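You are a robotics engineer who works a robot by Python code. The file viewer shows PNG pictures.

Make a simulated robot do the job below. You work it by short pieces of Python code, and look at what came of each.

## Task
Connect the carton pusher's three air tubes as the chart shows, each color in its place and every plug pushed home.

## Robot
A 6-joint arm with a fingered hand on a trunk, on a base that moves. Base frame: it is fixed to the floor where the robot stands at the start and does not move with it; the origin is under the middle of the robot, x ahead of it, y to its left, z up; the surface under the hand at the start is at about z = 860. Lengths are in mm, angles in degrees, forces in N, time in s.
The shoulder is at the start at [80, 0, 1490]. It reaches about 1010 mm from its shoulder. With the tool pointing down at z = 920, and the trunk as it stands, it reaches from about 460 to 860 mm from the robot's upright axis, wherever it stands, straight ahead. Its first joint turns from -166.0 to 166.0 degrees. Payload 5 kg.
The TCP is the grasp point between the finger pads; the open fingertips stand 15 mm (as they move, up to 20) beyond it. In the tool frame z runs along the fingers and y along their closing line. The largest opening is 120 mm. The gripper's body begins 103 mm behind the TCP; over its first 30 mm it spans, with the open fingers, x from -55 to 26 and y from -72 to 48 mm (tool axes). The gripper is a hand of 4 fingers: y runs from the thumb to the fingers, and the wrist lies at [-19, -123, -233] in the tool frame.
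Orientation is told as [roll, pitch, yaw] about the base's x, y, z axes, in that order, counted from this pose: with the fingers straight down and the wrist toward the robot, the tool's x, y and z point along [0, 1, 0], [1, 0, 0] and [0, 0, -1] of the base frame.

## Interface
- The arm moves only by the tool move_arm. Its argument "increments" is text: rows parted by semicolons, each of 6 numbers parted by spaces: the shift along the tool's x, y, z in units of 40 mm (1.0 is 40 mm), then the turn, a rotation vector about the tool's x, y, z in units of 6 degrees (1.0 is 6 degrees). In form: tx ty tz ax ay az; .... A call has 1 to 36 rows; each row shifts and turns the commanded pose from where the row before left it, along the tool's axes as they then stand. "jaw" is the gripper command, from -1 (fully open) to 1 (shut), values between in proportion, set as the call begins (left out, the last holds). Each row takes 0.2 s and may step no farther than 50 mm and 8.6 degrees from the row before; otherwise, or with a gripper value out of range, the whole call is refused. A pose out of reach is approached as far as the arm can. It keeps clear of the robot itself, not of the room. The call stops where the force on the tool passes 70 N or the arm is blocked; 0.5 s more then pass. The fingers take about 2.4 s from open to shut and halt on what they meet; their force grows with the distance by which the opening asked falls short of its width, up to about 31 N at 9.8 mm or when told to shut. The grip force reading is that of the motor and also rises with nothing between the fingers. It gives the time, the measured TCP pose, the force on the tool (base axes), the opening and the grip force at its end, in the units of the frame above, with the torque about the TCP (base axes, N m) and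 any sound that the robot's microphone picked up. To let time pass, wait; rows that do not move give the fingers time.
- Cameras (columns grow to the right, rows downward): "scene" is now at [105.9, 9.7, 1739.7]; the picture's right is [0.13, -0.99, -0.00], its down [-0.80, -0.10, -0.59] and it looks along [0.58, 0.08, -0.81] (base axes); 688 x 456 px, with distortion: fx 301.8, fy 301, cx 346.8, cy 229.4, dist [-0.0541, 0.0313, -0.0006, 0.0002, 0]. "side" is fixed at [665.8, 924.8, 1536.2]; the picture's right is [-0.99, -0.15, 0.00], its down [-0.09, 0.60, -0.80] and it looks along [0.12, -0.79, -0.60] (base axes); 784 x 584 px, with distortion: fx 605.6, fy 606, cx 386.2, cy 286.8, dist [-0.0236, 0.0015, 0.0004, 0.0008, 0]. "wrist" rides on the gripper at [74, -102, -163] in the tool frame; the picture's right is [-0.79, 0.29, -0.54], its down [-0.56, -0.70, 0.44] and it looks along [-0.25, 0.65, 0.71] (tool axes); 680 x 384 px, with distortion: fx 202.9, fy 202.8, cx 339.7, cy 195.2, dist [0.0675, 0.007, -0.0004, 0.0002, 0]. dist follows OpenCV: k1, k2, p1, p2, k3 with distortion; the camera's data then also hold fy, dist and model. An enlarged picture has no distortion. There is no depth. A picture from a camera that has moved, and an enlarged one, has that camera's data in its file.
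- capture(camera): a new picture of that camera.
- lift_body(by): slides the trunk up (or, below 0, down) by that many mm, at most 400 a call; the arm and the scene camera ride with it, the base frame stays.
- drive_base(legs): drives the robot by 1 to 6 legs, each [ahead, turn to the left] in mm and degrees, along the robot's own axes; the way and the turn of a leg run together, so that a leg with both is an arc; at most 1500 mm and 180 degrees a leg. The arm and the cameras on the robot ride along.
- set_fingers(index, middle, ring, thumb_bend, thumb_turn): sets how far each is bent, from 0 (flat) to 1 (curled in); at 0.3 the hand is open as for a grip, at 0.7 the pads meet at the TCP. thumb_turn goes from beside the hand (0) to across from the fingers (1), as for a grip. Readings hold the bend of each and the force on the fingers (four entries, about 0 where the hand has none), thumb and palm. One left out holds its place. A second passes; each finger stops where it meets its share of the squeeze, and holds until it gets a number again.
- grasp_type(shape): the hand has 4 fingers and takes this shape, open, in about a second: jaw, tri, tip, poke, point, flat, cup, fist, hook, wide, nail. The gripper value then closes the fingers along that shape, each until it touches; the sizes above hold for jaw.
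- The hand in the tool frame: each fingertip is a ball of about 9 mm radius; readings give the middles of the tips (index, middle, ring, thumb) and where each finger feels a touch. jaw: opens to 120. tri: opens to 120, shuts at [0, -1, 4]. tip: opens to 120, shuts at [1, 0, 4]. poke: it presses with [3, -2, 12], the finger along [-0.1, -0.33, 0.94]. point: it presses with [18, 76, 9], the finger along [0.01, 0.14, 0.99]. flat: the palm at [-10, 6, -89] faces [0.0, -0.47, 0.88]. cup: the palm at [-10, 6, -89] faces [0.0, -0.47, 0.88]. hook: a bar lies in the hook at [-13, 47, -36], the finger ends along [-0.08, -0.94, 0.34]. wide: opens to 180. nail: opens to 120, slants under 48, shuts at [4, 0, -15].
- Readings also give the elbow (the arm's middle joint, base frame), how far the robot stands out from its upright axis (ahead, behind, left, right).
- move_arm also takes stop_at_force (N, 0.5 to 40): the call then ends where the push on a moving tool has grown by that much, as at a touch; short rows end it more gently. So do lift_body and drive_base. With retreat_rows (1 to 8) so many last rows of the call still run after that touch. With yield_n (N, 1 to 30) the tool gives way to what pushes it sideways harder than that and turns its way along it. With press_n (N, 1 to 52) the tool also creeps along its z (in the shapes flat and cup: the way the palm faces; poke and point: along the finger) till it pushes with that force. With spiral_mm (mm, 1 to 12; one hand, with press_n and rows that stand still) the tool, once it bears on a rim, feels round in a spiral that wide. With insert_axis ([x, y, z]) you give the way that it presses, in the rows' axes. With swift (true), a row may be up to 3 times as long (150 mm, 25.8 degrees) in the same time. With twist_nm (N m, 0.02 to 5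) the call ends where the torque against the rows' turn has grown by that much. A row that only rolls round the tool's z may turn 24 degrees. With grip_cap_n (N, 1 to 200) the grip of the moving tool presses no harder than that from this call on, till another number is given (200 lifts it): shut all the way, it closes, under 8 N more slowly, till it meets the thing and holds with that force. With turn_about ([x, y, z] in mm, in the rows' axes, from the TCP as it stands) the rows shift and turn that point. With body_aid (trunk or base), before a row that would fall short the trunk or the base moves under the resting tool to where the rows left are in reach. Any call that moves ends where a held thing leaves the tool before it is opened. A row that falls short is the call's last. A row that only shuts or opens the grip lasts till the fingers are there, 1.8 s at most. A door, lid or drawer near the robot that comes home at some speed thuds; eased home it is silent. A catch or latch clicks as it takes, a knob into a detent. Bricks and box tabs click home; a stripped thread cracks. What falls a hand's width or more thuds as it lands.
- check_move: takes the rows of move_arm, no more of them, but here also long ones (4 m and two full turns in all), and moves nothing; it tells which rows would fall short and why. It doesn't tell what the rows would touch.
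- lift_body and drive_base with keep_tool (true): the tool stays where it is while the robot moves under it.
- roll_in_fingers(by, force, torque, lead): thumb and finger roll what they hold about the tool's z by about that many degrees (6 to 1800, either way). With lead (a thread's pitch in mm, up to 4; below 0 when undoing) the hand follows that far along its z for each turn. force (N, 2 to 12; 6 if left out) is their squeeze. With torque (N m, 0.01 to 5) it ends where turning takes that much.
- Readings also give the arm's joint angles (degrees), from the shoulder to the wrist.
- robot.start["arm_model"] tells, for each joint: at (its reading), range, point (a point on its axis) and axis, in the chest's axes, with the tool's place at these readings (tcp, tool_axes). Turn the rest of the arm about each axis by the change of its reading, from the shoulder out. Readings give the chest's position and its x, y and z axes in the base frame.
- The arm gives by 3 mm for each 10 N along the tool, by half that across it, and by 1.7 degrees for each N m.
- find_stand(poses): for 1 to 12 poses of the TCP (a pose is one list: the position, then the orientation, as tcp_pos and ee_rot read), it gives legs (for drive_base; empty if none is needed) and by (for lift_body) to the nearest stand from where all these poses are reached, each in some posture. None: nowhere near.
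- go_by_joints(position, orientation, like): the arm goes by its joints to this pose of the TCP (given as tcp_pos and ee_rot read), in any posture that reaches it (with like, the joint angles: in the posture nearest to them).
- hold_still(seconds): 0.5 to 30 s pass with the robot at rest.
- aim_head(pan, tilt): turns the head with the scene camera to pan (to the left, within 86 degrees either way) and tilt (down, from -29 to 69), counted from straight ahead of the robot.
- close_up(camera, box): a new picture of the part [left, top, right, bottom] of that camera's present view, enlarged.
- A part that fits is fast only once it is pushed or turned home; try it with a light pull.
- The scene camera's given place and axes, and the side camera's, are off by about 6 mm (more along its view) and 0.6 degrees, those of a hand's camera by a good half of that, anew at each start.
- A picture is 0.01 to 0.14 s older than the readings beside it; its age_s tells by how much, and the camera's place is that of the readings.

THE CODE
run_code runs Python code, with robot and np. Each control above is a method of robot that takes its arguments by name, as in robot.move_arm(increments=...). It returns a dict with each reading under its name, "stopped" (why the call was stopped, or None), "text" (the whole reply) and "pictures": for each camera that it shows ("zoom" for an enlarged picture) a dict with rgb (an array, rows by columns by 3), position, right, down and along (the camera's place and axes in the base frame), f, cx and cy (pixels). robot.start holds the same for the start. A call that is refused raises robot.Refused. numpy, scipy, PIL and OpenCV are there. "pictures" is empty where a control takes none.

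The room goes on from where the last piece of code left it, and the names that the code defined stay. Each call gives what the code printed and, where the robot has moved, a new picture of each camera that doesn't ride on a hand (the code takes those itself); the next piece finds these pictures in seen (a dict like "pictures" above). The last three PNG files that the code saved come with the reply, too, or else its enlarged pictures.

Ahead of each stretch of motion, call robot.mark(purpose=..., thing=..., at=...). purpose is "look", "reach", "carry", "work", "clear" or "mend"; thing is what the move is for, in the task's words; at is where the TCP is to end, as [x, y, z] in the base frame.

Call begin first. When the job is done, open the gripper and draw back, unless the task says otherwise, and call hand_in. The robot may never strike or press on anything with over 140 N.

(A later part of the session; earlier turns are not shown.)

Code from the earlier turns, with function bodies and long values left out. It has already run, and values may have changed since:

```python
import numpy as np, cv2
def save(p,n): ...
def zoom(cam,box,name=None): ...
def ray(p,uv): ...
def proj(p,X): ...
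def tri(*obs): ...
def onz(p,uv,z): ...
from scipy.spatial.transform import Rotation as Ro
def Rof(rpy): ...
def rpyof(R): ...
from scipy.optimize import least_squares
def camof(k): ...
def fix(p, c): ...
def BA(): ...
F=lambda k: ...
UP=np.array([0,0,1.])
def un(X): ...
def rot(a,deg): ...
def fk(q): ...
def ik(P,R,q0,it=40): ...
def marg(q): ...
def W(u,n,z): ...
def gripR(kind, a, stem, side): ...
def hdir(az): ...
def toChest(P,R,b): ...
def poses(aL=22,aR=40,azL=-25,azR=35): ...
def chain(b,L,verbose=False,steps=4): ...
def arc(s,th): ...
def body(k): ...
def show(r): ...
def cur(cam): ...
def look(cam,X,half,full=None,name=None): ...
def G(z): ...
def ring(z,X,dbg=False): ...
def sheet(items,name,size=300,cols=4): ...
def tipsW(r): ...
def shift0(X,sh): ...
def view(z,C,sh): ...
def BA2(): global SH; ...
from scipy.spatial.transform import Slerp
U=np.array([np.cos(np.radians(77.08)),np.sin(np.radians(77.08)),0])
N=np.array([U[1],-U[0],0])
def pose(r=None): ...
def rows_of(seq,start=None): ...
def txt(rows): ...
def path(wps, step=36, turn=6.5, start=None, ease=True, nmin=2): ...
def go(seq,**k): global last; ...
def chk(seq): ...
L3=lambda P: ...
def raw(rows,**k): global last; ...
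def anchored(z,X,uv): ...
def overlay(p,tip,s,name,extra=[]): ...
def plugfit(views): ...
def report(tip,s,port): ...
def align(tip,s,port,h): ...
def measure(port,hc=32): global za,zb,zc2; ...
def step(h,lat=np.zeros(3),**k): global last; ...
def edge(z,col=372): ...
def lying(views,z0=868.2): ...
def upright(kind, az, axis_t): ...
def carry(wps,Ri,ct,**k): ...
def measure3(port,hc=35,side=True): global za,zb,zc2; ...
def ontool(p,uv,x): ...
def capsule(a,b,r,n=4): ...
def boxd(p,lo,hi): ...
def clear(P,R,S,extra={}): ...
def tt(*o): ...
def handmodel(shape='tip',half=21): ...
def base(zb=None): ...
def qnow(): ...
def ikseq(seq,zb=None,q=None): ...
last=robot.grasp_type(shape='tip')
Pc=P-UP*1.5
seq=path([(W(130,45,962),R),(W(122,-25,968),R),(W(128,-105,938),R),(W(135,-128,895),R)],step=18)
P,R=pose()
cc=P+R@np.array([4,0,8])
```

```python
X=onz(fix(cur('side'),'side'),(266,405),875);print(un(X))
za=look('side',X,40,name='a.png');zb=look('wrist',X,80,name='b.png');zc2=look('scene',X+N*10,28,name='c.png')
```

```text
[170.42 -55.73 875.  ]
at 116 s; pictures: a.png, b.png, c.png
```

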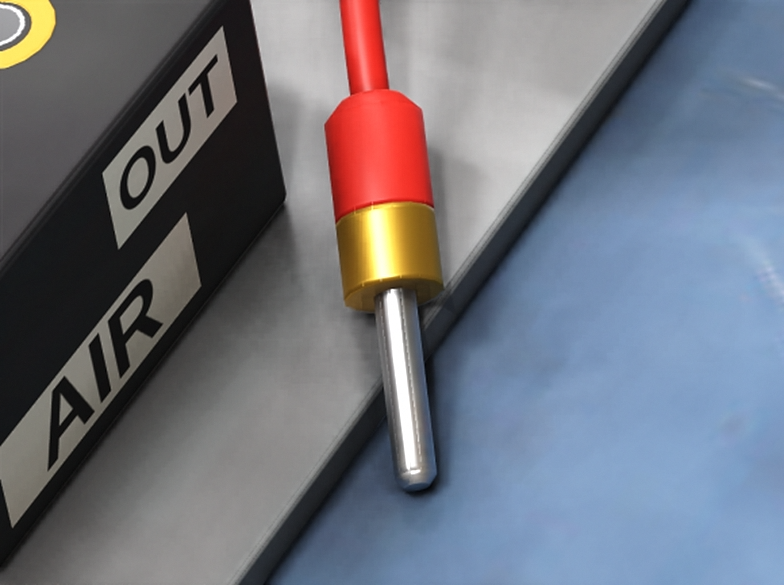

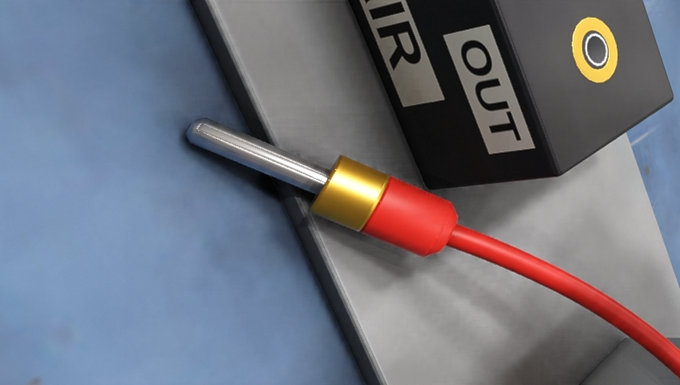

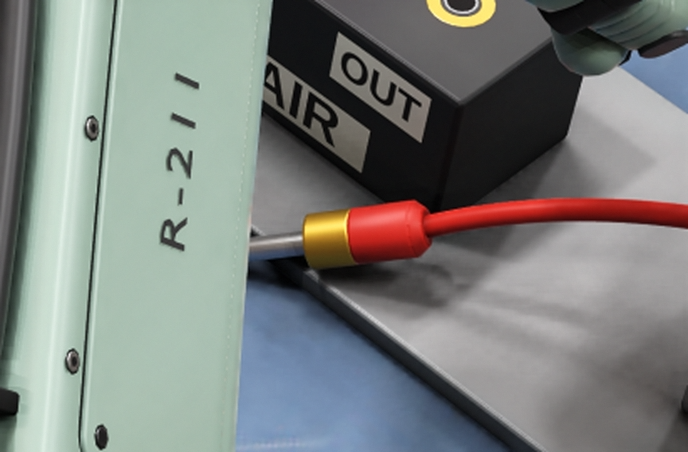

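```python
def plugfit2(views,x0,s0):
    def res(v):
        s=v[3:]/np.linalg.norm(v[3:]);r=[np.linalg.norm(v[3:])-1]
        for p,d in views:
            for k,uv in d.items(): r+=list((proj(p,v[:3]-k*s)-uv)*((v[:3]-p['position'])@p['along'])/p['f'])
        return r
    s=least_squares(res,np.r_[x0,s0]);v=s.x;print('res',s.fun[1:].round(1));return v[:3],v[3:]/np.linalg.norm(v[3:])
tipL,sL=plugfit2([(G(za),{0:(417,484),29.5:(394,296),59.5:(368,103)}),(G(zb),{0:(188,133),59.5:(453,236)}),(G(zc2),{29.5:(311,242),59.5:(426,223)})],X,U)
print(un(tipL),'dir',sL@U,sL@N,sL[2],'body45',un(tipL-45*sL),'back',un(tipL-59.5*sL))
print('air corner top',un(tri((G(zb),(556,176)),(G(zc2),(462,104)))[0]),'bottom',un(tri((G(zb),(428,188)),(G(za),(286,199)))[0]),'back top',un(onz(G(zb),(673,99),919)))
overlay(G(za),tipL,sL,'a.png');overlay(G(zb),tipL,sL,'b.png')
print(un(onz(G(zc2),(311,273),868)))
```

```text
res [ 0.1 -0.  -0.3 -0.5 -0.3  0.1  0.8  0.7 -1.1 -0.1  0.1 -0.3 -0.8  0.2]
[192.79 -71.73 862.94] dir 0.7283642322731645 -0.5253712859906172 -0.439852881088312 body45 [160.01 -48.09 882.73] back [149.45 -40.47 889.11]
air corner top [156.46 -24.76 915.93] bottom [158.45 -29.2  873.15] back top [157.46  26.2  919.  ]
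[167.89 -58.46 868.  ]
at 116 s; pictures: a.png, b.png
```

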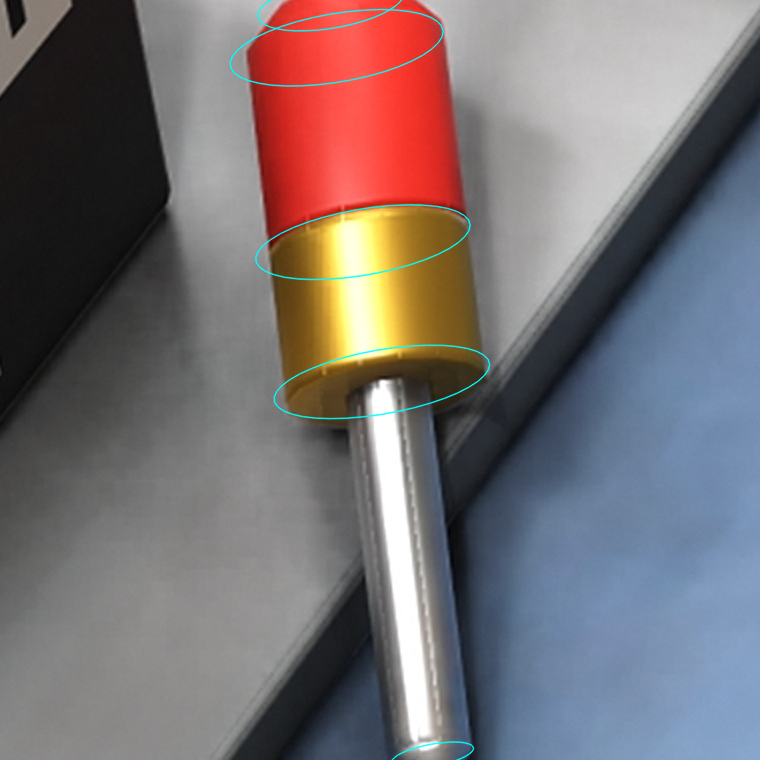

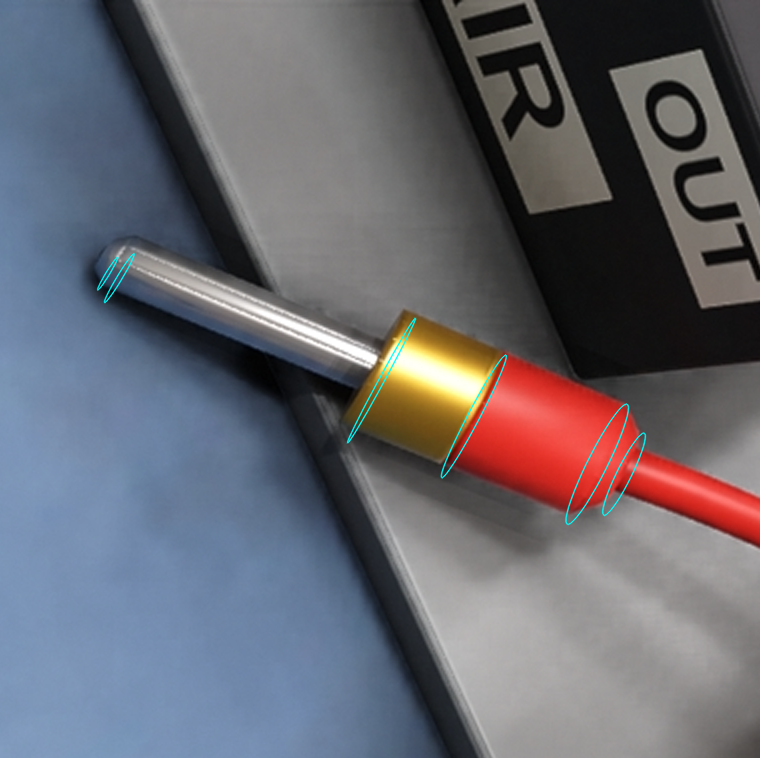

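```python
def mask(z,col):
    im=z['rgb'].astype(float);r_,g_,b_=im[...,0],im[...,1],im[...,2]
    if col=='r': return (r_>1.9*g_)&(r_>1.9*b_)&(r_>60)&(np.abs(g_-b_)<.18*r_)
    if col=='y': return (g_>.72*r_)&(r_>1.9*b_)&(g_>1.7*b_)&(r_>90)&(r_>g_)
    return (g_>1.7*r_)&(g_>1.25*b_)&(g_>60)
def trace(zs,col,X0,d0,n=12,ds=10):
    # follow the tube through several pictures at once
    from scipy.ndimage import distance_transform_edt as edt,map_coordinates as mc
    Ds=[]
    for z in zs:
        m=mask(z,col);Ds.append((G(z),edt(m)-edt(~m)))
    out=[X0];d=d0
    for i in range(n):
        e1=np.cross(d,UP);e1/=np.linalg.norm(e1);e2=np.cross(d,e1);best=None
        for a in np.linspace(-.5,.5,21):
            for b in np.linspace(-.5,.5,21):
                v=d+a*e1+b*e2;v/=np.linalg.norm(v);X=out[-1]+ds*v;sc=-.8*(a*a+b*b)
                for p,D in Ds:
                    uv=proj(p,X)
                    if 0<uv[0]<D.shape[1]-1 and 0<uv[1]<D.shape[0]-1: sc+=max(-4,mc(D,[[uv[1]],[uv[0]]],order=1)[0]*((X-p['position'])@p['along'])/p['f'])
                if best is None or sc>best[0]: best=(sc,X,v)
        out.append(best[1]);d=best[2]
    return np.array(out)
Xm=W(100,0,905)
za=look('side',Xm,70,name='a.png');zb=look('wrist',Xm,170,name='b.png');zc2=look('scene',Xm,57,name='c.png')
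tb=trace([za,zb,zc2],'r',tipL-59.5*sL,-sL,14)
for x in tb: print(un(x))
```

```text
[149.45 -40.47 889.11]
[142.27 -35.91 894.38]
[134.89 -31.21 899.21]
[126.98 -26.18 902.69]
[118.96 -21.67 906.63]
[110.65 -17.   909.63]
[102.03 -13.29 913.09]
[ 93.22 -10.05 916.55]
[ 84.14  -6.71 919.06]
[ 75.09  -4.94 922.93]
[ 66.96   0.88 922.7 ]
[ 58.89   5.01 926.92]
[ 50.89   9.67 930.69]
[ 42.86  14.92 933.51]
[ 34.11  18.88 936.3 ]
at 116 s; pictures: a.png, b.png, c.png
```

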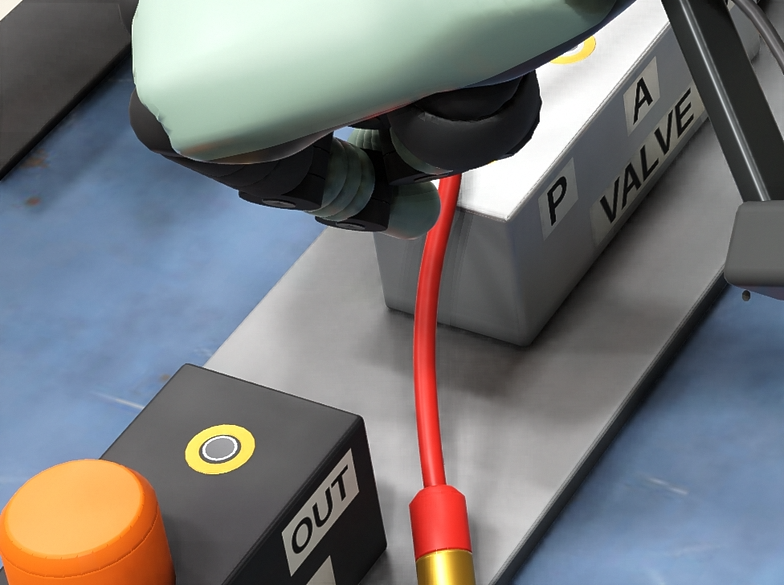

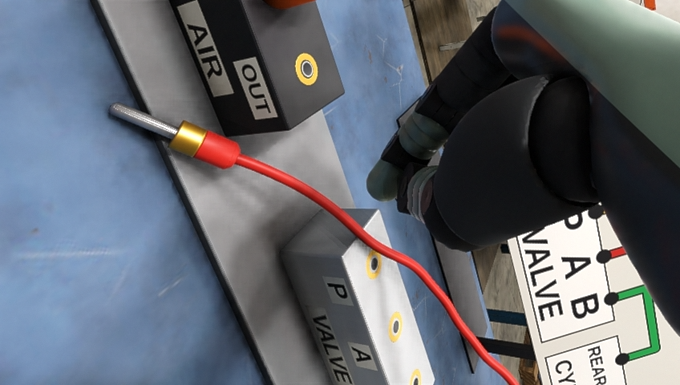

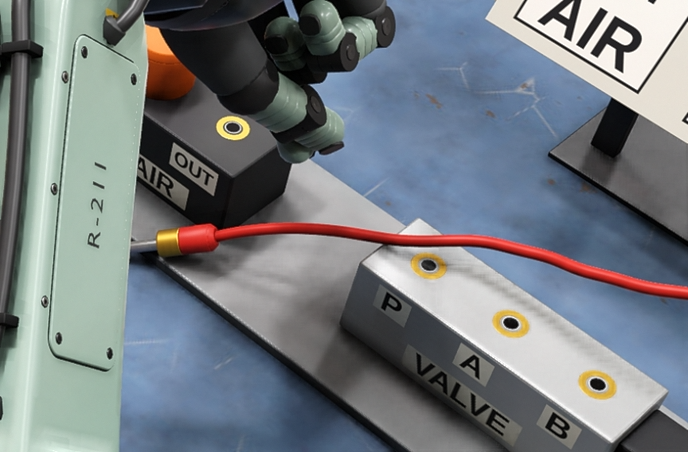

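```python
def frame(kind,a,stem):
    stem=stem/np.linalg.norm(stem);side=-UP+(UP@stem)*stem;side/=np.linalg.norm(side);return gripR(kind,a,stem,side)
st_=0.80*U-0.5*N-0.33*UP
Rg=frame('L',35,st_);S=handmodel('tip',24);IT=np.array([1,24,4.5])
def atI(u,n,z): return (W(u,n,z)-Rg@IT,Rg)
P,R=pose();sl=Slerp([0,1],Ro.from_matrix([R,Rg]))
seq1=path([(atI(125,-2,950)[0],sl(.85).as_matrix()),atI(125,-2,906)],step=14,turn=6.5)
seq2=path([atI(128,-25,901),atI(137,-48,896),atI(146,-70,892)],step=8,start=seq1[-1])
for p,r_ in seq1+seq2:
    cl=clear(p,r_,S);print(un(p).round(),cl['air'],cl['valve'],cl['knob'],end=' | ')
chk(seq1+seq2)
print(ikseq([seq1[-1],seq2[-1]]))
```

```text
[122. -21. 967.] 40.7 50.1 57.8 | [120. -21. 967.] 41.0 48.6 60.8 | [117. -21. 966.] 41.0 46.3 64.3 | [115. -21. 964.] 40.5 43.8 67.1 | [113. -21. 962.] 39.4 41.1 68.9 | [111. -21. 960.] 37.7 38.3 70.2 | [111. -21. 956.] 35.5 35.4 70.8 | [110. -21. 952.] 32.3 32.2 70.5 | [110. -21. 942.] 25.9 25.8 69.4 | [110. -21. 928.] 20.1 20.0 68.9 | [110. -21. 916.] 15.3 19.4 69.2 | [110. -21. 910.] 13.7 14.7 69.2 | [111. -24. 910.] 13.5 13.6 68.7 | [111. -29. 908.] 13.0 12.3 67.5 | [112. -36. 907.] 11.9 11.3 65.9 | [113. -43. 905.] 10.6 10.6 64.5 | [115. -49. 904.] 8.7 10.4 62.9 | [118. -56. 902.] 6.1 9.7 61.1 | [120. -62. 901.] 3.9 10.9 59.6 | [123. -69. 900.] 3.9 12.6 58.6 | [126. -75. 898.] 7.0 15.4 58.4 | [128. -82. 897.] 10.8 18.3 58.6 | [130. -87. 896.] 14.3 21.3 59.1 | [131. -89. 896.] 16.2 23.0 59.4 | 24 every row is in reach
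fingertips at the last pose, as now bent (base frame): [[882.0, 331.0, 897.0], [894.0, 299.0, 956.0], [897.0, 276.0, 959.0], [892.0, 320.0, 896.0]]
[(array([ 20.,  33.,  84.,  19., -82.,  -2.]), np.float64(0.0)), (array([ 15.,  25.,  95.,  16., -83.,   3.]), np.float64(0.1))]
at 116 s; pictures: scene, side
```

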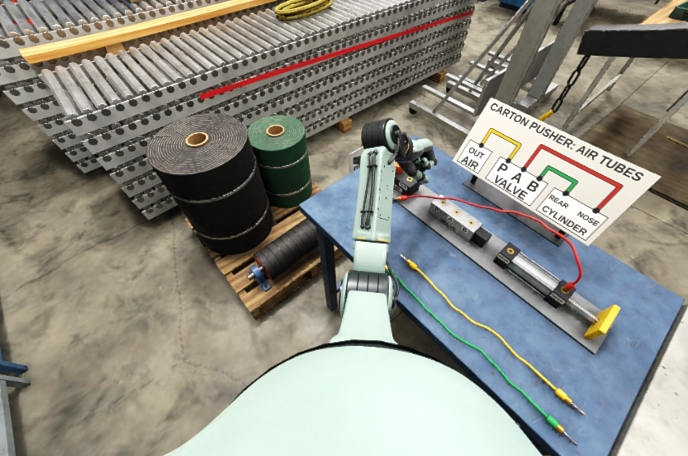

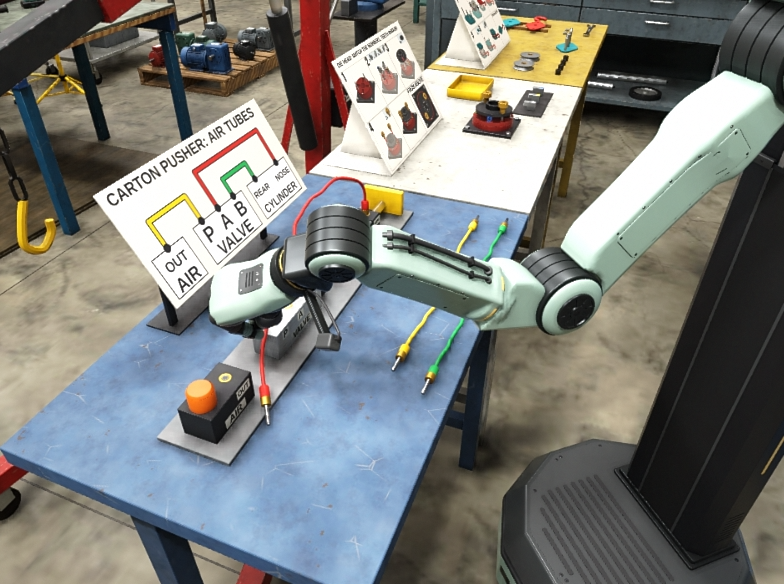

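```python
robot.mark(purpose='mend',thing="red tube's left plug, away from the air block",at=L3(seq2[-1][0]))
go(seq1+seq2,jaw=0.5,grip_cap_n=200)
X=W(160,-85,878)
za=look('side',X,55,name='a.png');zb=look('wrist',X,80,name='b.png');zc2=look('scene',X,40,name='c.png')
```

```text
err [-2.31 -0.38  0.44] [ 0.27 -0.23 -0.28]
stopped None | time 121.6 | tcp_pos [885.9, 326.5, 896.5] | ee_rot [15.9, -0.3, 18.8] | contact_force [0.5, 0.1, -0.1] | wrist_torque [0.05, 0.0, 0.0] | finger_gap 29.5 | grip_force 0.0 | bend [0.59, 0.93, 0.95, 0.6, 1.0] | finger forces [0.1, 0.1, 0.1, 0.0, 0.1, 0.0] | fingertips [[1.1, 23.5, 4.5], [-11.8, -3.9, -56.0], [-33.8, -7.7, -66.1], [0.3, -25.2, 3.4]] | joint angles [15.0, 24.3, 0.0, 96.0, 16.3, -83.5, 3.0] | 
["joints allow a turn about the tool's z of: [90.0, -110.0]"]
at 122 s; pictures: scene, side, a.png, b.png, c.png
```

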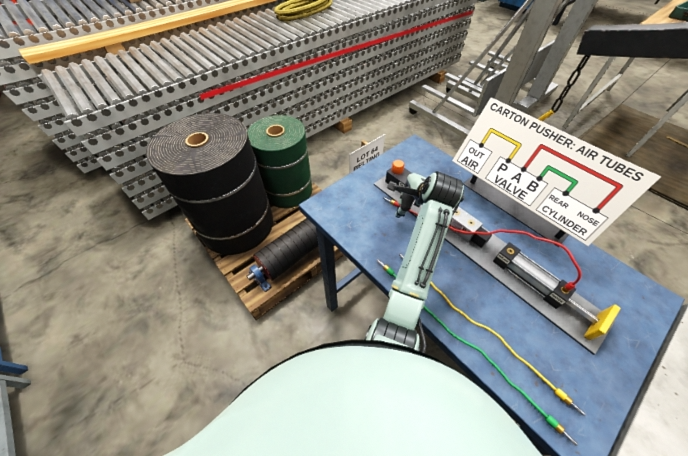

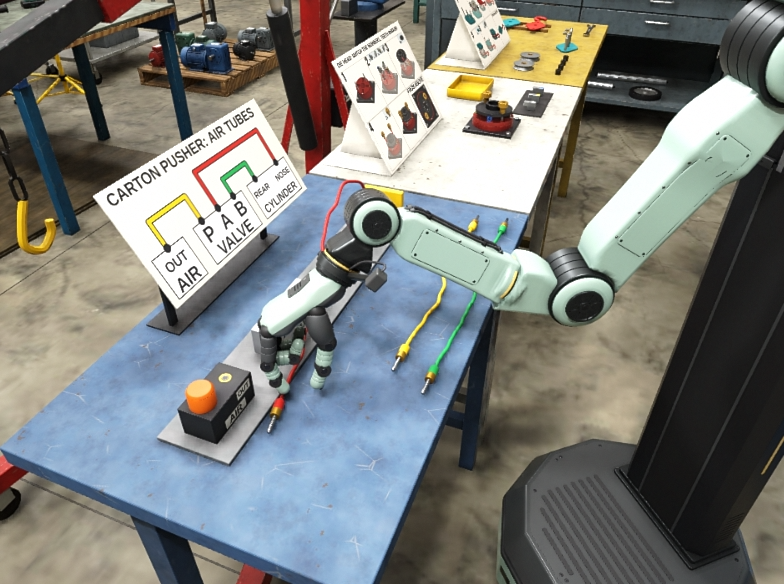

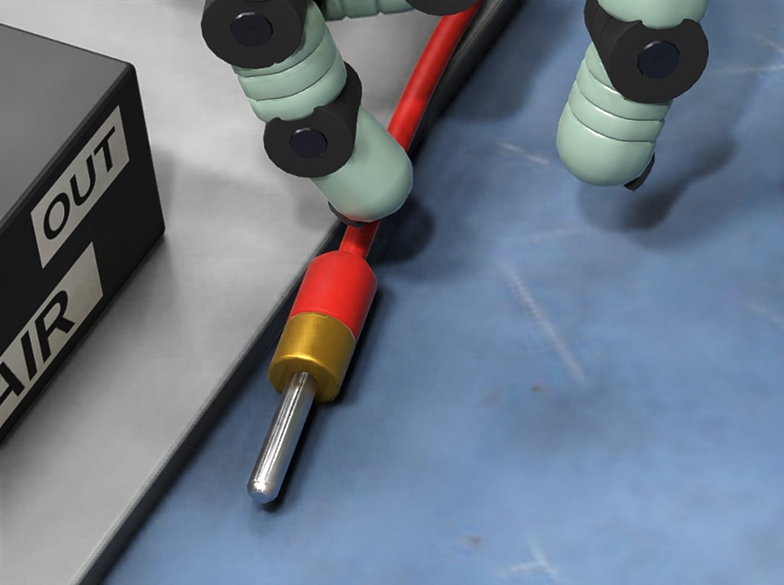

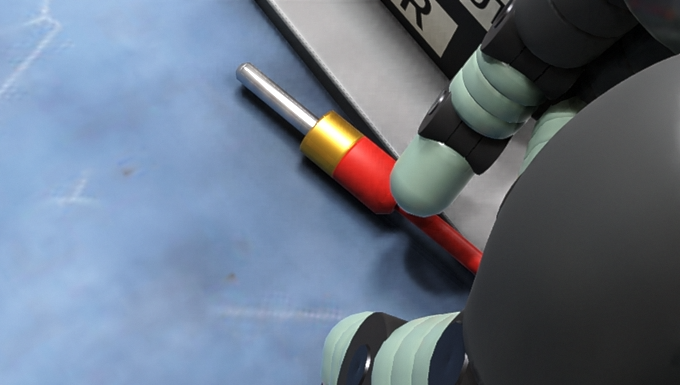

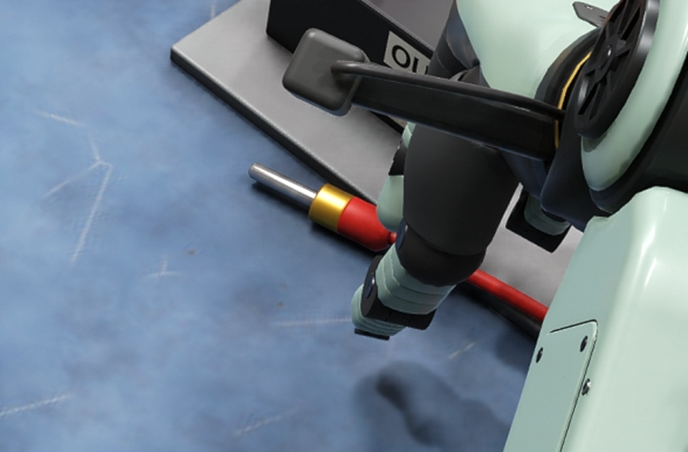

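```python
tipL,sL=plugfit2([(G(za),{0:(262,495),29.5:(303,381),59.5:(347,262)}),(G(zb),{0:(242,70),59.5:(395,199)}),(G(zc2),{0:(251,170),59.5:(392,236)})],X,U)
print(un(tipL),'dir',sL@U,sL@N,sL[2],'body45',un(tipL-45*sL),'back',un(tipL-59.5*sL))
print([un(t) for t in tipsW(last)])
zc3=look('scene',W(-100,-30,900),130,name='c.png')
```

```text
res [-0.6 -0.1  0.1 -0.6 -0.2  0.6 -0.1  1.2  1.4  1.1 -0.5 -0.7 -1.5 -0.7]
[208.76 -81.37 868.22] dir 0.9739875210621974 -0.2235573723877523 -0.03701905004453111 body45 [164.93 -71.31 869.88] back [150.81 -68.07 870.42]
[array([144.86, -72.56, 892.6 ]), array([105.65, -80.87, 947.1 ]), array([ 83.29, -71.54, 950.77]), array([ 118.34, -113.42,  893.18])]
at 122 s; pictures: c.png
```

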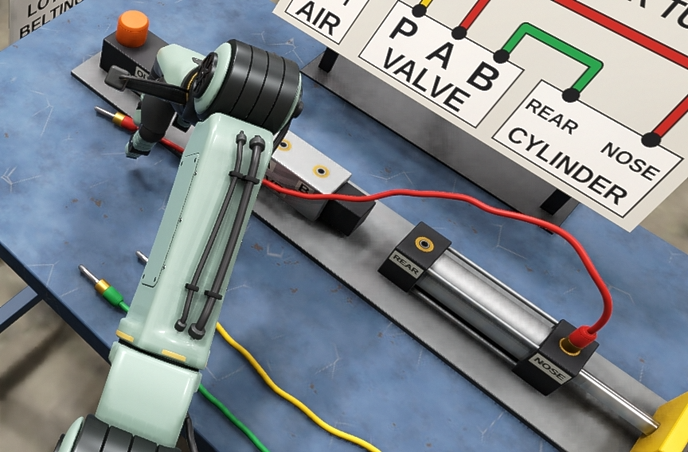

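```python
for yaw in(-13,-20,-28,-35):
  for ro in(0,5):
    d=rot(UP,-yaw)@U if False else np.cos(np.radians(yaw))*U+np.sin(np.radians(yaw))*N
    Rg=rot(d,ro)@frame('L',18,d)
    print(yaw,ro,[ (clear(*atI(u,n,z),S)['air'],clear(*atI(u,n,z),S)['valve']) for u,n,z in[(163,-52,890),(163,-52,880),(163,-62,879)]],(Rg@[0,-48,-1])[2])
```

```text
-13 0 [(-1.4, 27.5), (-4.9, 24.5), (2.0, 27.7)] 0.9510565162951535
-13 5 [(-4.6, 27.3), (-7.9, 24.4), (-2.4, 26.4)] 5.130913111006429
-20 0 [(-1.5, 28.6), (-5.0, 26.3), (1.8, 27.8)] 0.9510565162951535
-20 5 [(-4.7, 29.3), (-7.9, 27.5), (-2.5, 27.9)] 5.13091311100643
-28 0 [(-2.1, 30.3), (-4.8, 29.4), (1.9, 30.3)] 0.9510565162951529
-28 5 [(-4.6, 30.6), (-7.6, 29.4), (-2.1, 31.8)] 5.130913111006429
-35 0 [(-4.6, 28.7), (-7.1, 27.5), (0.7, 32.6)] 0.9510565162951535
-35 5 [(-6.9, 29.4), (-9.2, 27.5), (-2.1, 32.8)] 5.130913111006429
at 122 s; pictures: none, as the robot has not moved
```

```python
def dirv(yaw): return np.cos(np.radians(yaw))*U+np.sin(np.radians(yaw))*N
for a in(18,25,32,38):
 for yaw in(-13,-22):
  for ro in(-8,-4,0):
    d=dirv(yaw);Rg=rot(d,ro)@frame('L',a,d)
    print(a,yaw,ro,[ (clear(*atI(u,n,z),S)['air'],clear(*atI(u,n,z),S)['valve']) for u,n,z in[(163,-53,890),(163,-53,880)]],round((Rg@[0,-48,-1])[2],1))
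```

```text
18 -13 -8 [(4.0, 28.6), (1.3, 26.1)] -5.7
18 -13 -4 [(1.9, 28.1), (-1.3, 25.3)] -2.4
18 -13 0 [(-0.7, 27.8), (-4.1, 24.8)] 1.0
18 -22 -8 [(3.8, 28.5), (0.9, 25.7)] -5.7
18 -22 -4 [(1.7, 28.9), (-1.6, 26.3)] -2.4
18 -22 0 [(-0.8, 29.4), (-4.2, 27.2)] 1.0
25 -13 -8 [(3.0, 21.8), (0.1, 18.1)] -5.8
25 -13 -4 [(0.4, 21.1), (-3.0, 17.3)] -2.4
25 -13 0 [(-2.2, 20.5), (-5.8, 16.8)] 0.9
25 -22 -8 [(2.2, 21.8), (-1.0, 18.0)] -5.8
25 -22 -4 [(-0.3, 22.4), (-3.7, 18.8)] -2.4
25 -22 0 [(-2.7, 23.2), (-6.2, 19.8)] 0.9
32 -13 -8 [(1.5, 13.7), (-0.6, 9.7)] -5.8
32 -13 -4 [(-1.2, 13.0), (-3.3, 8.5)] -2.5
32 -13 0 [(-3.8, 12.5), (-5.6, 7.8)] 0.8
32 -22 -8 [(-0.2, 14.2), (-3.4, 9.9)] -5.8
32 -22 -4 [(-2.6, 15.0), (-6.2, 10.4)] -2.5
32 -22 0 [(-5.0, 15.8), (-8.3, 10.4)] 0.8
38 -13 -8 [(1.0, 7.8), (-0.2, 0.5)] -5.9
38 -13 -4 [(-1.4, 6.7), (-2.4, -0.8)] -2.6
38 -13 0 [(-3.7, 6.0), (-4.4, -1.5)] 0.8
38 -22 -8 [(-1.9, 8.3), (-3.5, 0.3)] -5.9
38 -22 -4 [(-4.4, 8.8), (-5.9, 0.4)] -2.6
38 -22 0 [(-6.9, 9.1), (-8.2, 0.3)] 0.8
at 122 s; pictures: none, as the robot has not moved
```

```python
d=dirv(-13)
def atI2(u,n,z,ro):
    Rr=rot(d,ro)@frame('L',16,d);return (W(u,n,z)-Rr@IT,Rr)
seq=path([atI2(160,-59,892,-8),atI2(164,-56,881,-8),atI2(163,-66,880,-7),atI2(162,-77,876,-1),atI2(160,-89,873.5,3),atI2(157,-107,873.5,3)],step=6,turn=5)
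print([(clear(p,r_,S)['air'],round((p+r_@[0,-25,3.4])[2])) for p,r_ in seq])
robot.mark(purpose='mend',thing="red tube's left plug, away from the plate",at=L3(seq[-1][0]))
go(seq,stop_at_force=5)
X=W(160,-118,870)
za=look('side',X,55,name='a.png');zb=look('wrist',X,80,name='b.png');zc2=look('scene',X,40,name='c.png')
```

```text
[(17.5, 893), (15.8, 892), (14.0, 890), (12.2, 888), (10.5, 886), (7.4, 881), (4.7, 875), (7.3, 875), (12.7, 875), (14.7, 875), (17.6, 876), (21.7, 876), (26.1, 877), (31.7, 877), (37.4, 877), (41.7, 877), (43.6, 877)]
err [34.58  0.45  5.4 ] [ 0.02 -4.7   0.22]
stopped stopped in row 12: the force on the tool changed by as much as was asked; the commanded pose now lies on the row's line, as far along as the tool got | time 124.9 | tcp_pos [887.4, 354.0, 884.2] | ee_rot [16.0, -1.7, 0.3] | contact_force [0.4, -0.2, 3.0] | wrist_torque [-0.02, -0.04, 0.04] | finger_gap 30.2 | grip_force 0.1 | bend [0.59, 0.93, 0.95, 0.6, 1.0] | finger forces [2.6, 0.0, 0.0, 0.0, 0.0, 0.0] | fingertips [[0.9, 23.9, 5.1], [-11.8, -3.9, -56.0], [-33.8, -7.7, -66.1], [0.3, -25.2, 3.4]] | joint angles [7.3, 20.9, 0.0, 98.4, -0.6, -77.9, 25.4] | 
['touch: [[-1.6, 20.2, 10.2], -, -, -]', "joints allow a turn about the tool's z of: [80.0, -140.0]", "stopped in row 12: the force on the tool changed by as much as was asked; the commanded pose now lies on the row's line, as far along as the tool got"]
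at 125 s; pictures: scene, side, a.png, b.png, c.png
```

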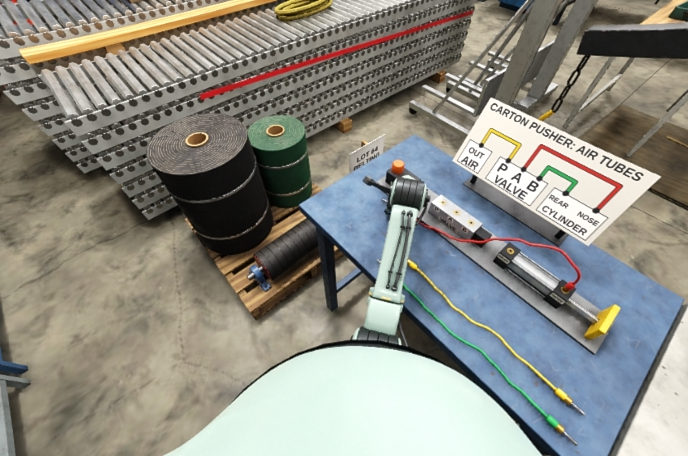

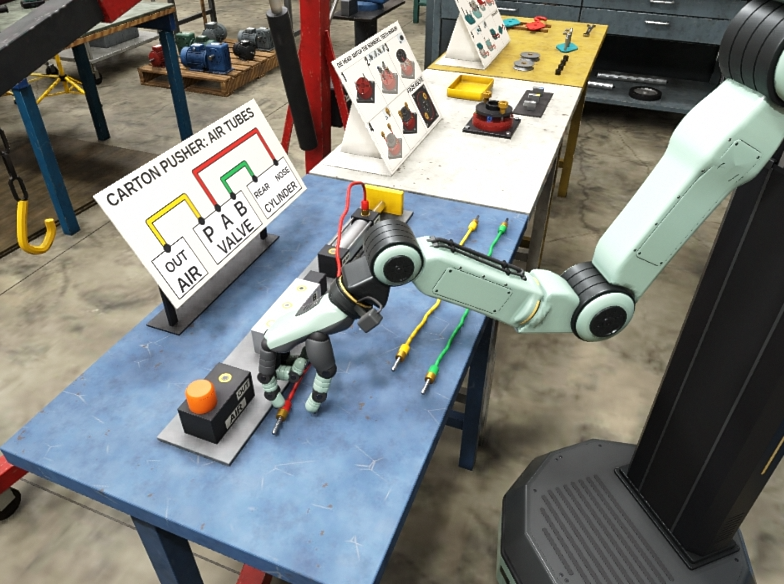

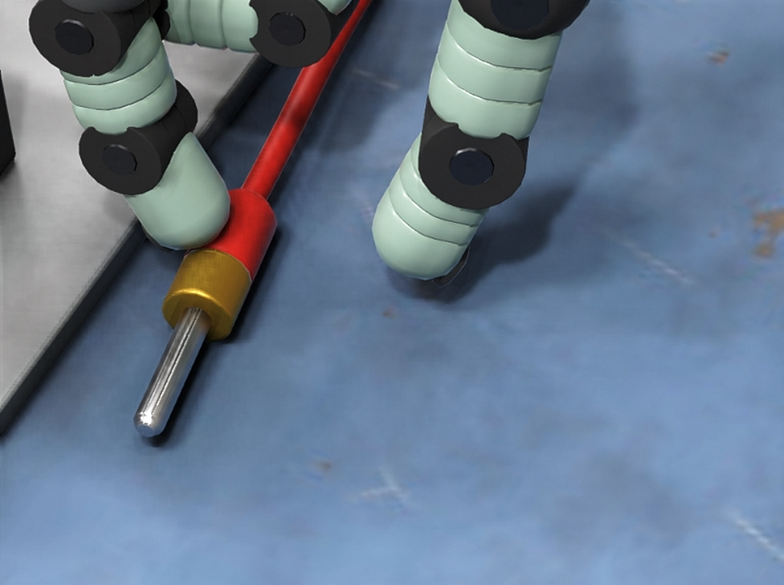

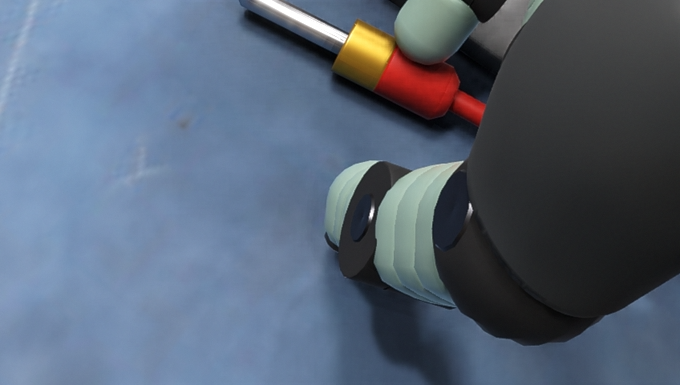

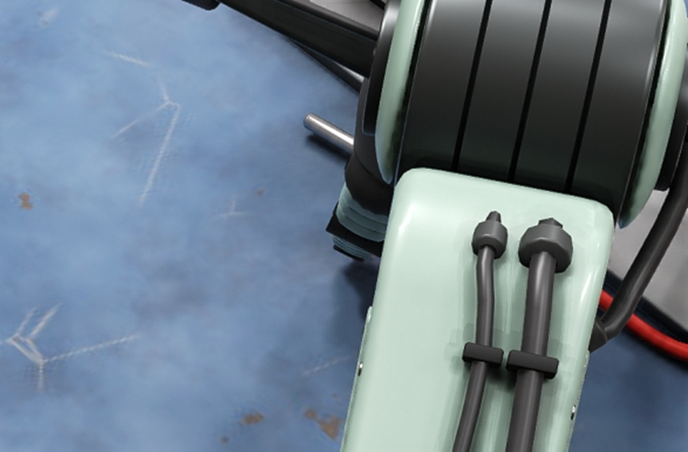

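```python
tipL,sL=lying([(G(za),{0:(149,429),29.5:(193,313),59.5:(253,200)}),(G(zb),{59.5:(457,99)}),(G(zc2),{0:(306,120)})]);print(un(tipL),sL@U,sL@N,un(tipL-45*sL))
print([un(t) for t in tipsW(last)]);P,R=pose()
ti,e=tri((G(za),(186,205)),(G(zb),(430,30)));print(un(ti),e)
```

```text
res [-0.3 -0.6  0.8  0.  -1.5  0.9 -0.4  0.9  0.3  0.3]
[207.21 -88.99 868.2 ] 0.9834897915769867 -0.18096361475129552 [162.95 -80.84 868.2 ]
[array([165.39, -73.18, 880.26]), array([130.38, -95.18, 934.64]), array([106.19, -93.51, 938.17]), array([ 153.14, -120.76,  880.27])]
[164.46 -74.75 882.77] [0.2, 0.2]
at 125 s; pictures: none, as the robot has not moved
```

```python
seq=[atI2(*x) for x in[(163,-68,881,-1),(163,-65.5,879,-1),(163,-69,878.7,0),(162.5,-73.5,878.7,1),(162.5,-70.5,875.5,3),(162,-71.5,873.5,3),(161.5,-76,873.5,3),(160.5,-83,873.5,3),(159.5,-90,873.5,3),(158.5,-97,873.5,3),(157.5,-103,873.5,3),(157,-106,873.5,3)]]
P,R=pose()
r=raw(rows_of(seq,(P-UP*1.0,R)),stop_at_force=5);print([un(t) for t in tipsW(last)])
X=W(160,-118,870)
za=look('side',X,55,name='a.png');zb=look('wrist',X,80,name='b.png')
```

```text
stopped None | time 128.1 | tcp_pos [853.5, 351.2, 877.0] | ee_rot [15.7, 3.9, 0.4] | contact_force [0.6, 0.6, 0.3] | wrist_torque [-0.02, -0.03, -0.03] | finger_gap 29.8 | grip_force 0.0 | bend [0.59, 0.93, 0.95, 0.6, 1.0] | finger forces [0.4, 0.1, 0.0, 0.0, 0.0, 0.0] | fingertips [[0.9, 23.9, 5.1], [-11.8, -3.9, -56.0], [-33.8, -7.7, -66.1], [0.3, -25.2, 3.4]] | joint angles [6.8, 19.8, 0.0, 101.2, 0.4, -84.9, 26.8] | 
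['touch: [[-5.1, 24.0, 11.4], -, -, -]', "joints allow a turn about the tool's z of: [70.0, -150.0]"]
[array([ 154.98, -106.09,  870.72]), array([ 121.47, -122.79,  927.87]), array([  97.39, -120.72,  931.89]), array([ 142.71, -153.42,  875.53])]
at 128 s; pictures: scene, side, a.png, b.png
```

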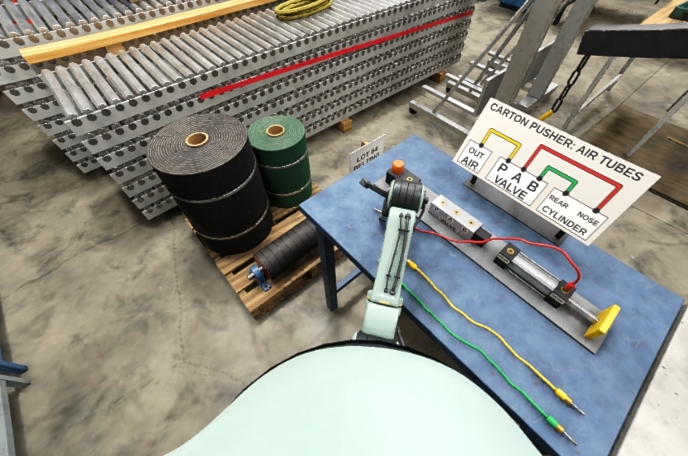

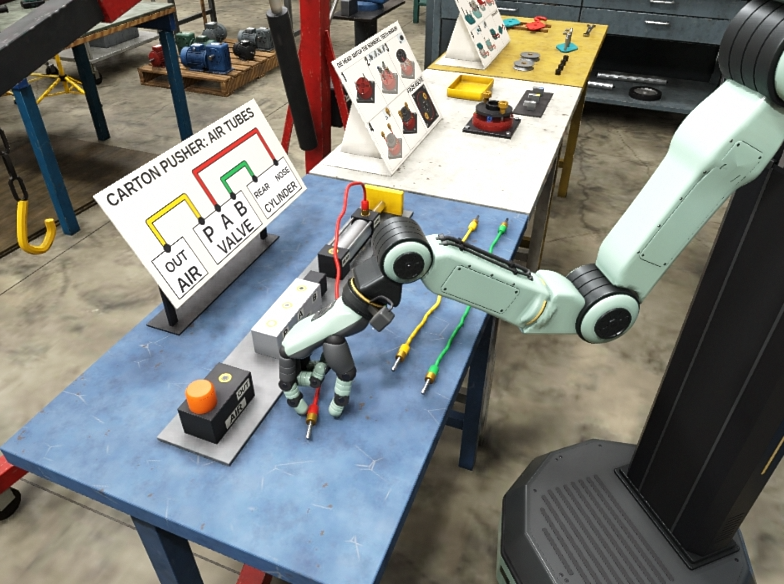

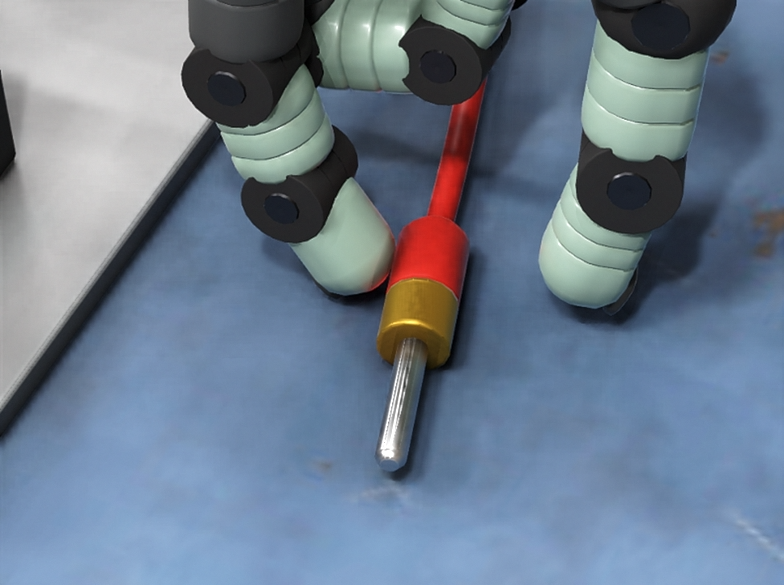

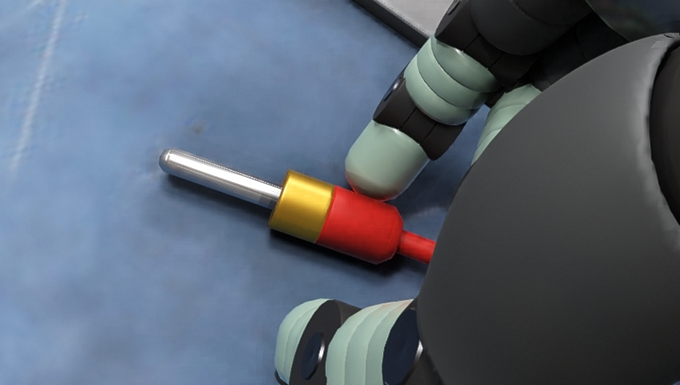

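```python
tipL,sL=lying([(G(za),{0:(390,462),29.5:(413,343),59.5:(443,227)}),(G(zb),{0:(161,159),59.5:(401,241)})]);print(un(tipL),sL@U,sL@N,un(tipL-45*sL))
NM=np.array([3.5,-0.8,-16.0])
c=tipL-46*sL;Rg=frame('L',12,sL);Pg=c+UP*3.2-Rg@NM
robot.mark(purpose='reach',thing="red tube's left plug",at=L3(Pg))
P,R=pose()
go(path([(P+UP*10+N*3,R),(Pg+UP*40,Rg)],step=10,turn=4,nmin=4))
last=robot.grasp_type(shape='nail');show(last)
raw([np.zeros(6)],jaw=0.58)
go([(Pg+UP*h,Rg) for h in(34,25,17,14)])
za=look('side',c+UP*15,55,name='a.png');zb=look('wrist',c,70,name='b.png')
for z in(za,zb): print([proj(G(z),t) for t in (tipsW(last)[0],tipsW(last)[3],tipL,tipL-59.5*sL)])
```

```text
res [-0.4  0.1 -0.   0.6 -1.3  1.3  1.7  1.2 -0.7  1.1]
[ 197.55 -137.34  868.2 ] 0.9505756608089124 -0.3104930161496381 [ 154.77 -123.37  868.2 ]
err [-0.22  0.05 -0.12] [-0.12  0.19 -0.37]
stopped None | time 129.5 | tcp_pos [860.8, 356.3, 894.9] | ee_rot [11.9, 0.2, 4.8] | contact_force [0.4, -0.1, 0.7] | wrist_torque [-0.05, 0.02, -0.01] | finger_gap 29.7 | grip_force 0.1 | bend [0.59, 0.93, 0.95, 0.6, 1.0] | finger forces [0.0, 0.0, 0.0, 0.0, 0.0, 0.0] | fingertips [[0.9, 23.9, 5.1], [-11.8, -3.9, -56.0], [-33.8, -7.7, -66.1], [0.3, -25.2, 3.4]] | joint angles [5.6, 21.0, 0.0, 102.2, -1.5, -84.8, 21.3] | 
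["joints allow a turn about the tool's z of: [70.0, -150.0]"]
stopped None | time 130.4 | tcp_pos [860.6, 355.8, 894.7] | ee_rot [11.9, 0.2, 4.7] | contact_force [-0.4, -0.2, 0.1] | wrist_torque [-0.02, -0.02, 0.01] | finger_gap 114.0 | grip_force 0.0 | bend [0.3, 0.93, 0.95, 0.34, 0.98] | finger forces [0.1, 0.1, 0.0, 0.1, 0.0, 0.0] | fingertips [[0.0, 68.0, 2.8], [-11.8, -3.9, -56.0], [-33.8, -7.7, -66.1], [0.0, -68.3, 2.7]] | joint angles [5.7, 20.9, 0.0, 102.3, -1.4, -84.8, 21.3] | 
stopped None | time 133.1 | tcp_pos [860.7, 355.8, 894.7] | ee_rot [11.9, 0.2, 4.7] | contact_force [-0.2, 0.2, -0.3] | wrist_torque [0.0, 0.03, 0.04] | finger_gap 26.1 | grip_force 0.0 | bend [0.72, 0.93, 0.95, 0.48, 1.0] | finger forces [0.1, 0.0, 0.0, 0.0, 0.0, 0.0] | fingertips [[4.4, 20.3, -14.7], [-11.3, -4.4, -55.2], [-33.0, -8.2, -64.7], [3.1, -23.1, -16.6]] | joint angles [5.7, 20.9, 0.0, 102.3, -1.4, -84.8, 21.3] | 
['mean force: [-0.08, -0.06, 0.04]', "joints allow a turn about the tool's z of: [70.0, -150.0]"]
err [ 0.48  0.15 -0.32] [ 0.23 -0.28  0.13]
stopped None | time 134.1 | tcp_pos [861.5, 356.4, 868.7] | ee_rot [12.2, -0.3, 5.3] | contact_force [-0.2, 0.4, -0.4] | wrist_torque [-0.02, 0.01, -0.02] | finger_gap 25.7 | grip_force 0.0 | bend [0.72, 0.93, 0.95, 0.48, 1.0] | finger forces [0.0, 0.0, 0.0, 0.0, 0.1, 0.1] | fingertips [[4.2, 21.8, -15.1], [-11.3, -4.4, -55.2], [-33.0, -8.2, -64.7], [3.1, -23.1, -16.6]] | joint angles [5.7, 19.2, 0.0, 99.8, -0.9, -80.1, 21.0] | 
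["joints allow a turn about the tool's z of: [80.0, -140.0]"]
[array([278.11, 287.43]), array([499.64, 289.67]), array([359.48, 523.6 ]), array([408.09, 294.18])]
[array([396.61,  67.71]), array([339.92, 262.97]), array([135.28,  94.8 ]), array([398.41, 222.47])]
at 134 s; pictures: scene, side, a.png, b.png
```

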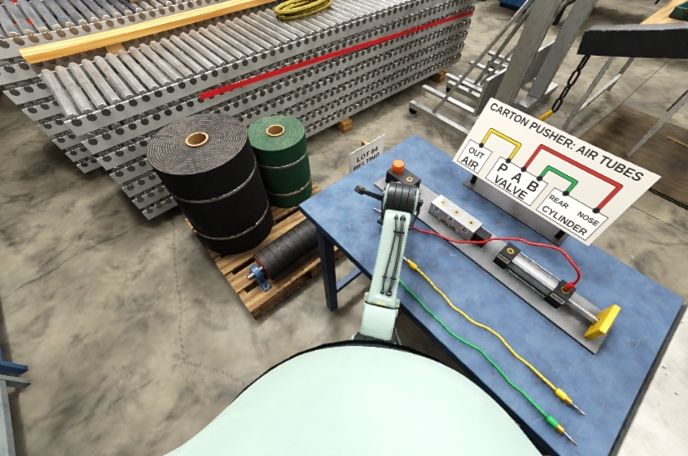

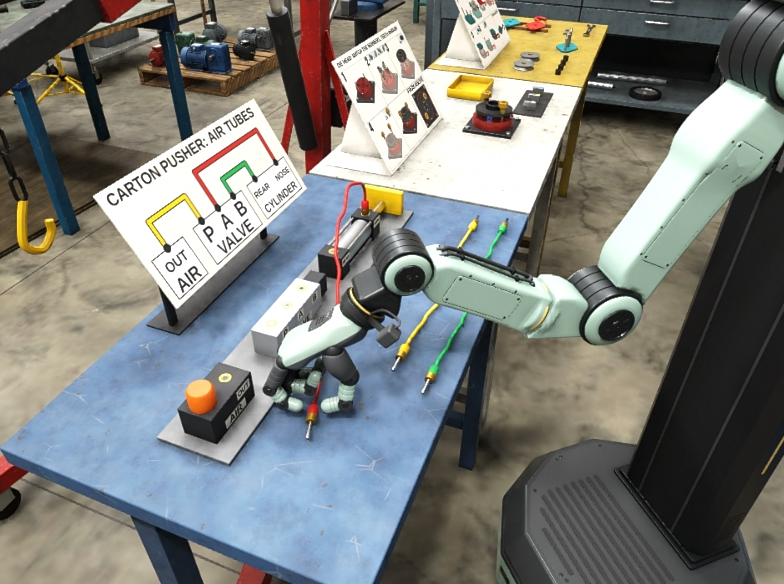

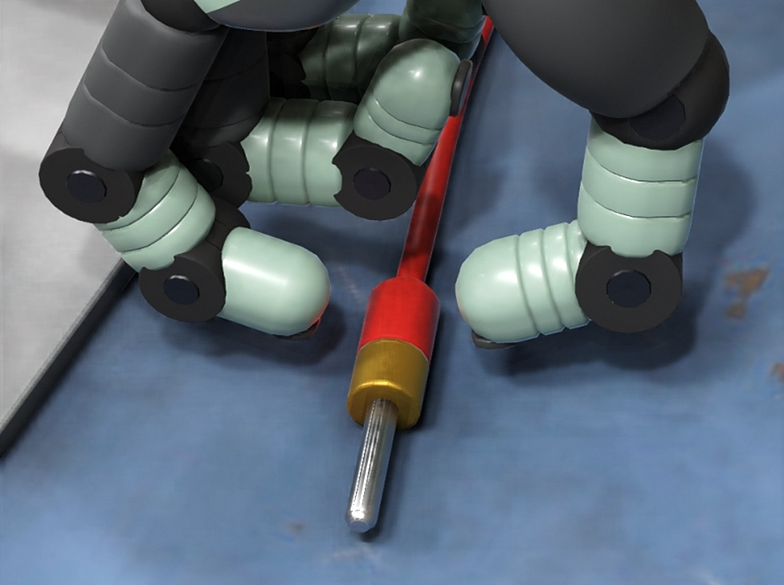

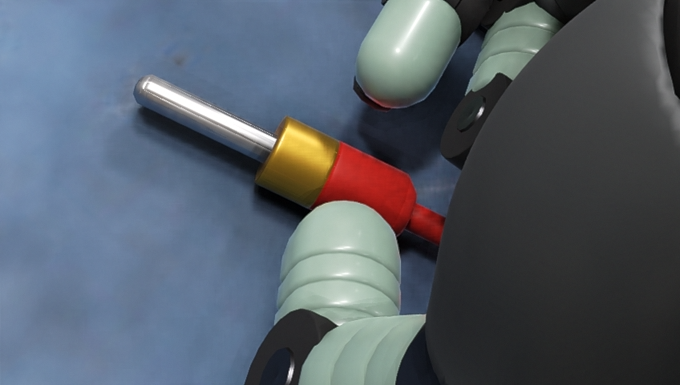

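```python
go([(Pg+UP*h,Rg) for h in(9,5,3,1.8,.8,0,-.8,-1.6,-2.4,-3.2,-4)],stop_at_force=2.5)
print([un(t) for t in tipsW(last)])
P,R=pose();dn=[float(x) for x in (R.T@-UP)]
raw([np.zeros(6)]*5,jaw=1,grip_cap_n=8,press_n=3,insert_axis=dn)
print([un(t) for t in tipsW(last)])
za=look('side',c+UP*10,45,name='a.png');zb=look('wrist',c,57,name='b.png')
```

```text
err [-1.92 -1.15  3.78] [-0.11  0.09  0.13]
stopped stopped in row 11: the force on the tool changed by as much as was asked; the commanded pose now lies on the row's line, as far along as the tool got | time 137.0 | tcp_pos [859.1, 355.1, 854.8] | ee_rot [11.9, 0.1, 5.3] | contact_force [1.5, 0.7, 0.8] | wrist_torque [-0.06, 0.01, 0.01] | finger_gap 25.4 | grip_force 0.1 | bend [0.72, 0.93, 0.95, 0.48, 1.0] | finger forces [0.0, 0.1, 0.1, 0.0, 1.4, 0.0] | fingertips [[4.2, 21.8, -15.1], [-11.3, -4.4, -55.2], [-33.0, -8.2, -64.7], [3.3, -21.3, -15.7]] | joint angles [5.7, 18.6, 0.0, 98.4, -1.0, -78.6, 20.9] | 
['touch: [-, -, -, [-1.8, -15.3, -6.0]]', "joints allow a turn about the tool's z of: [90.0, -140.0]", "stopped in row 11: the force on the tool changed by as much as was asked; the commanded pose now lies on the row's line, as far along as the tool got"]
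[array([ 160.2 , -103.46,  870.4 ]), array([ 129.77, -120.96,  906.49]), array([ 106.55, -117.31,  911.32]), array([ 145.77, -144.08,  870.88])]
stopped None | time 139.6 | tcp_pos [861.6, 356.9, 853.5] | ee_rot [12.0, 0.0, 5.3] | contact_force [0.6, -0.2, 3.1] | wrist_torque [-0.03, 0.04, -0.03] | finger_gap 9.5 | grip_force 7.8 | bend [0.74, 1.0, 1.0, 0.48, 1.0] | finger forces [6.7, 0.0, 0.0, 0.0, 8.6, 0.0] | fingertips [[4.9, 12.1, -14.9], [-11.0, -1.5, -69.5], [-32.9, -4.8, -77.5], [2.4, -16.9, -16.8]] | joint angles [5.7, 18.6, 0.0, 98.2, -1.0, -78.3, 21.0] | 
['mean force: [-0.08, 0.12, 3.65]', 'touch: [[4.6, 4.9, -13.5], -, -, [2.1, -8.8, -13.4]]', "joints allow a turn about the tool's z of: [90.0, -140.0]"]
[array([ 160.14, -110.88,  869.09]), array([ 130.33, -115.39,  919.19]), array([ 107.37, -111.3 ,  922.47]), array([ 148.37, -137.54,  870.43])]
at 140 s; pictures: scene, side, a.png, b.png
```

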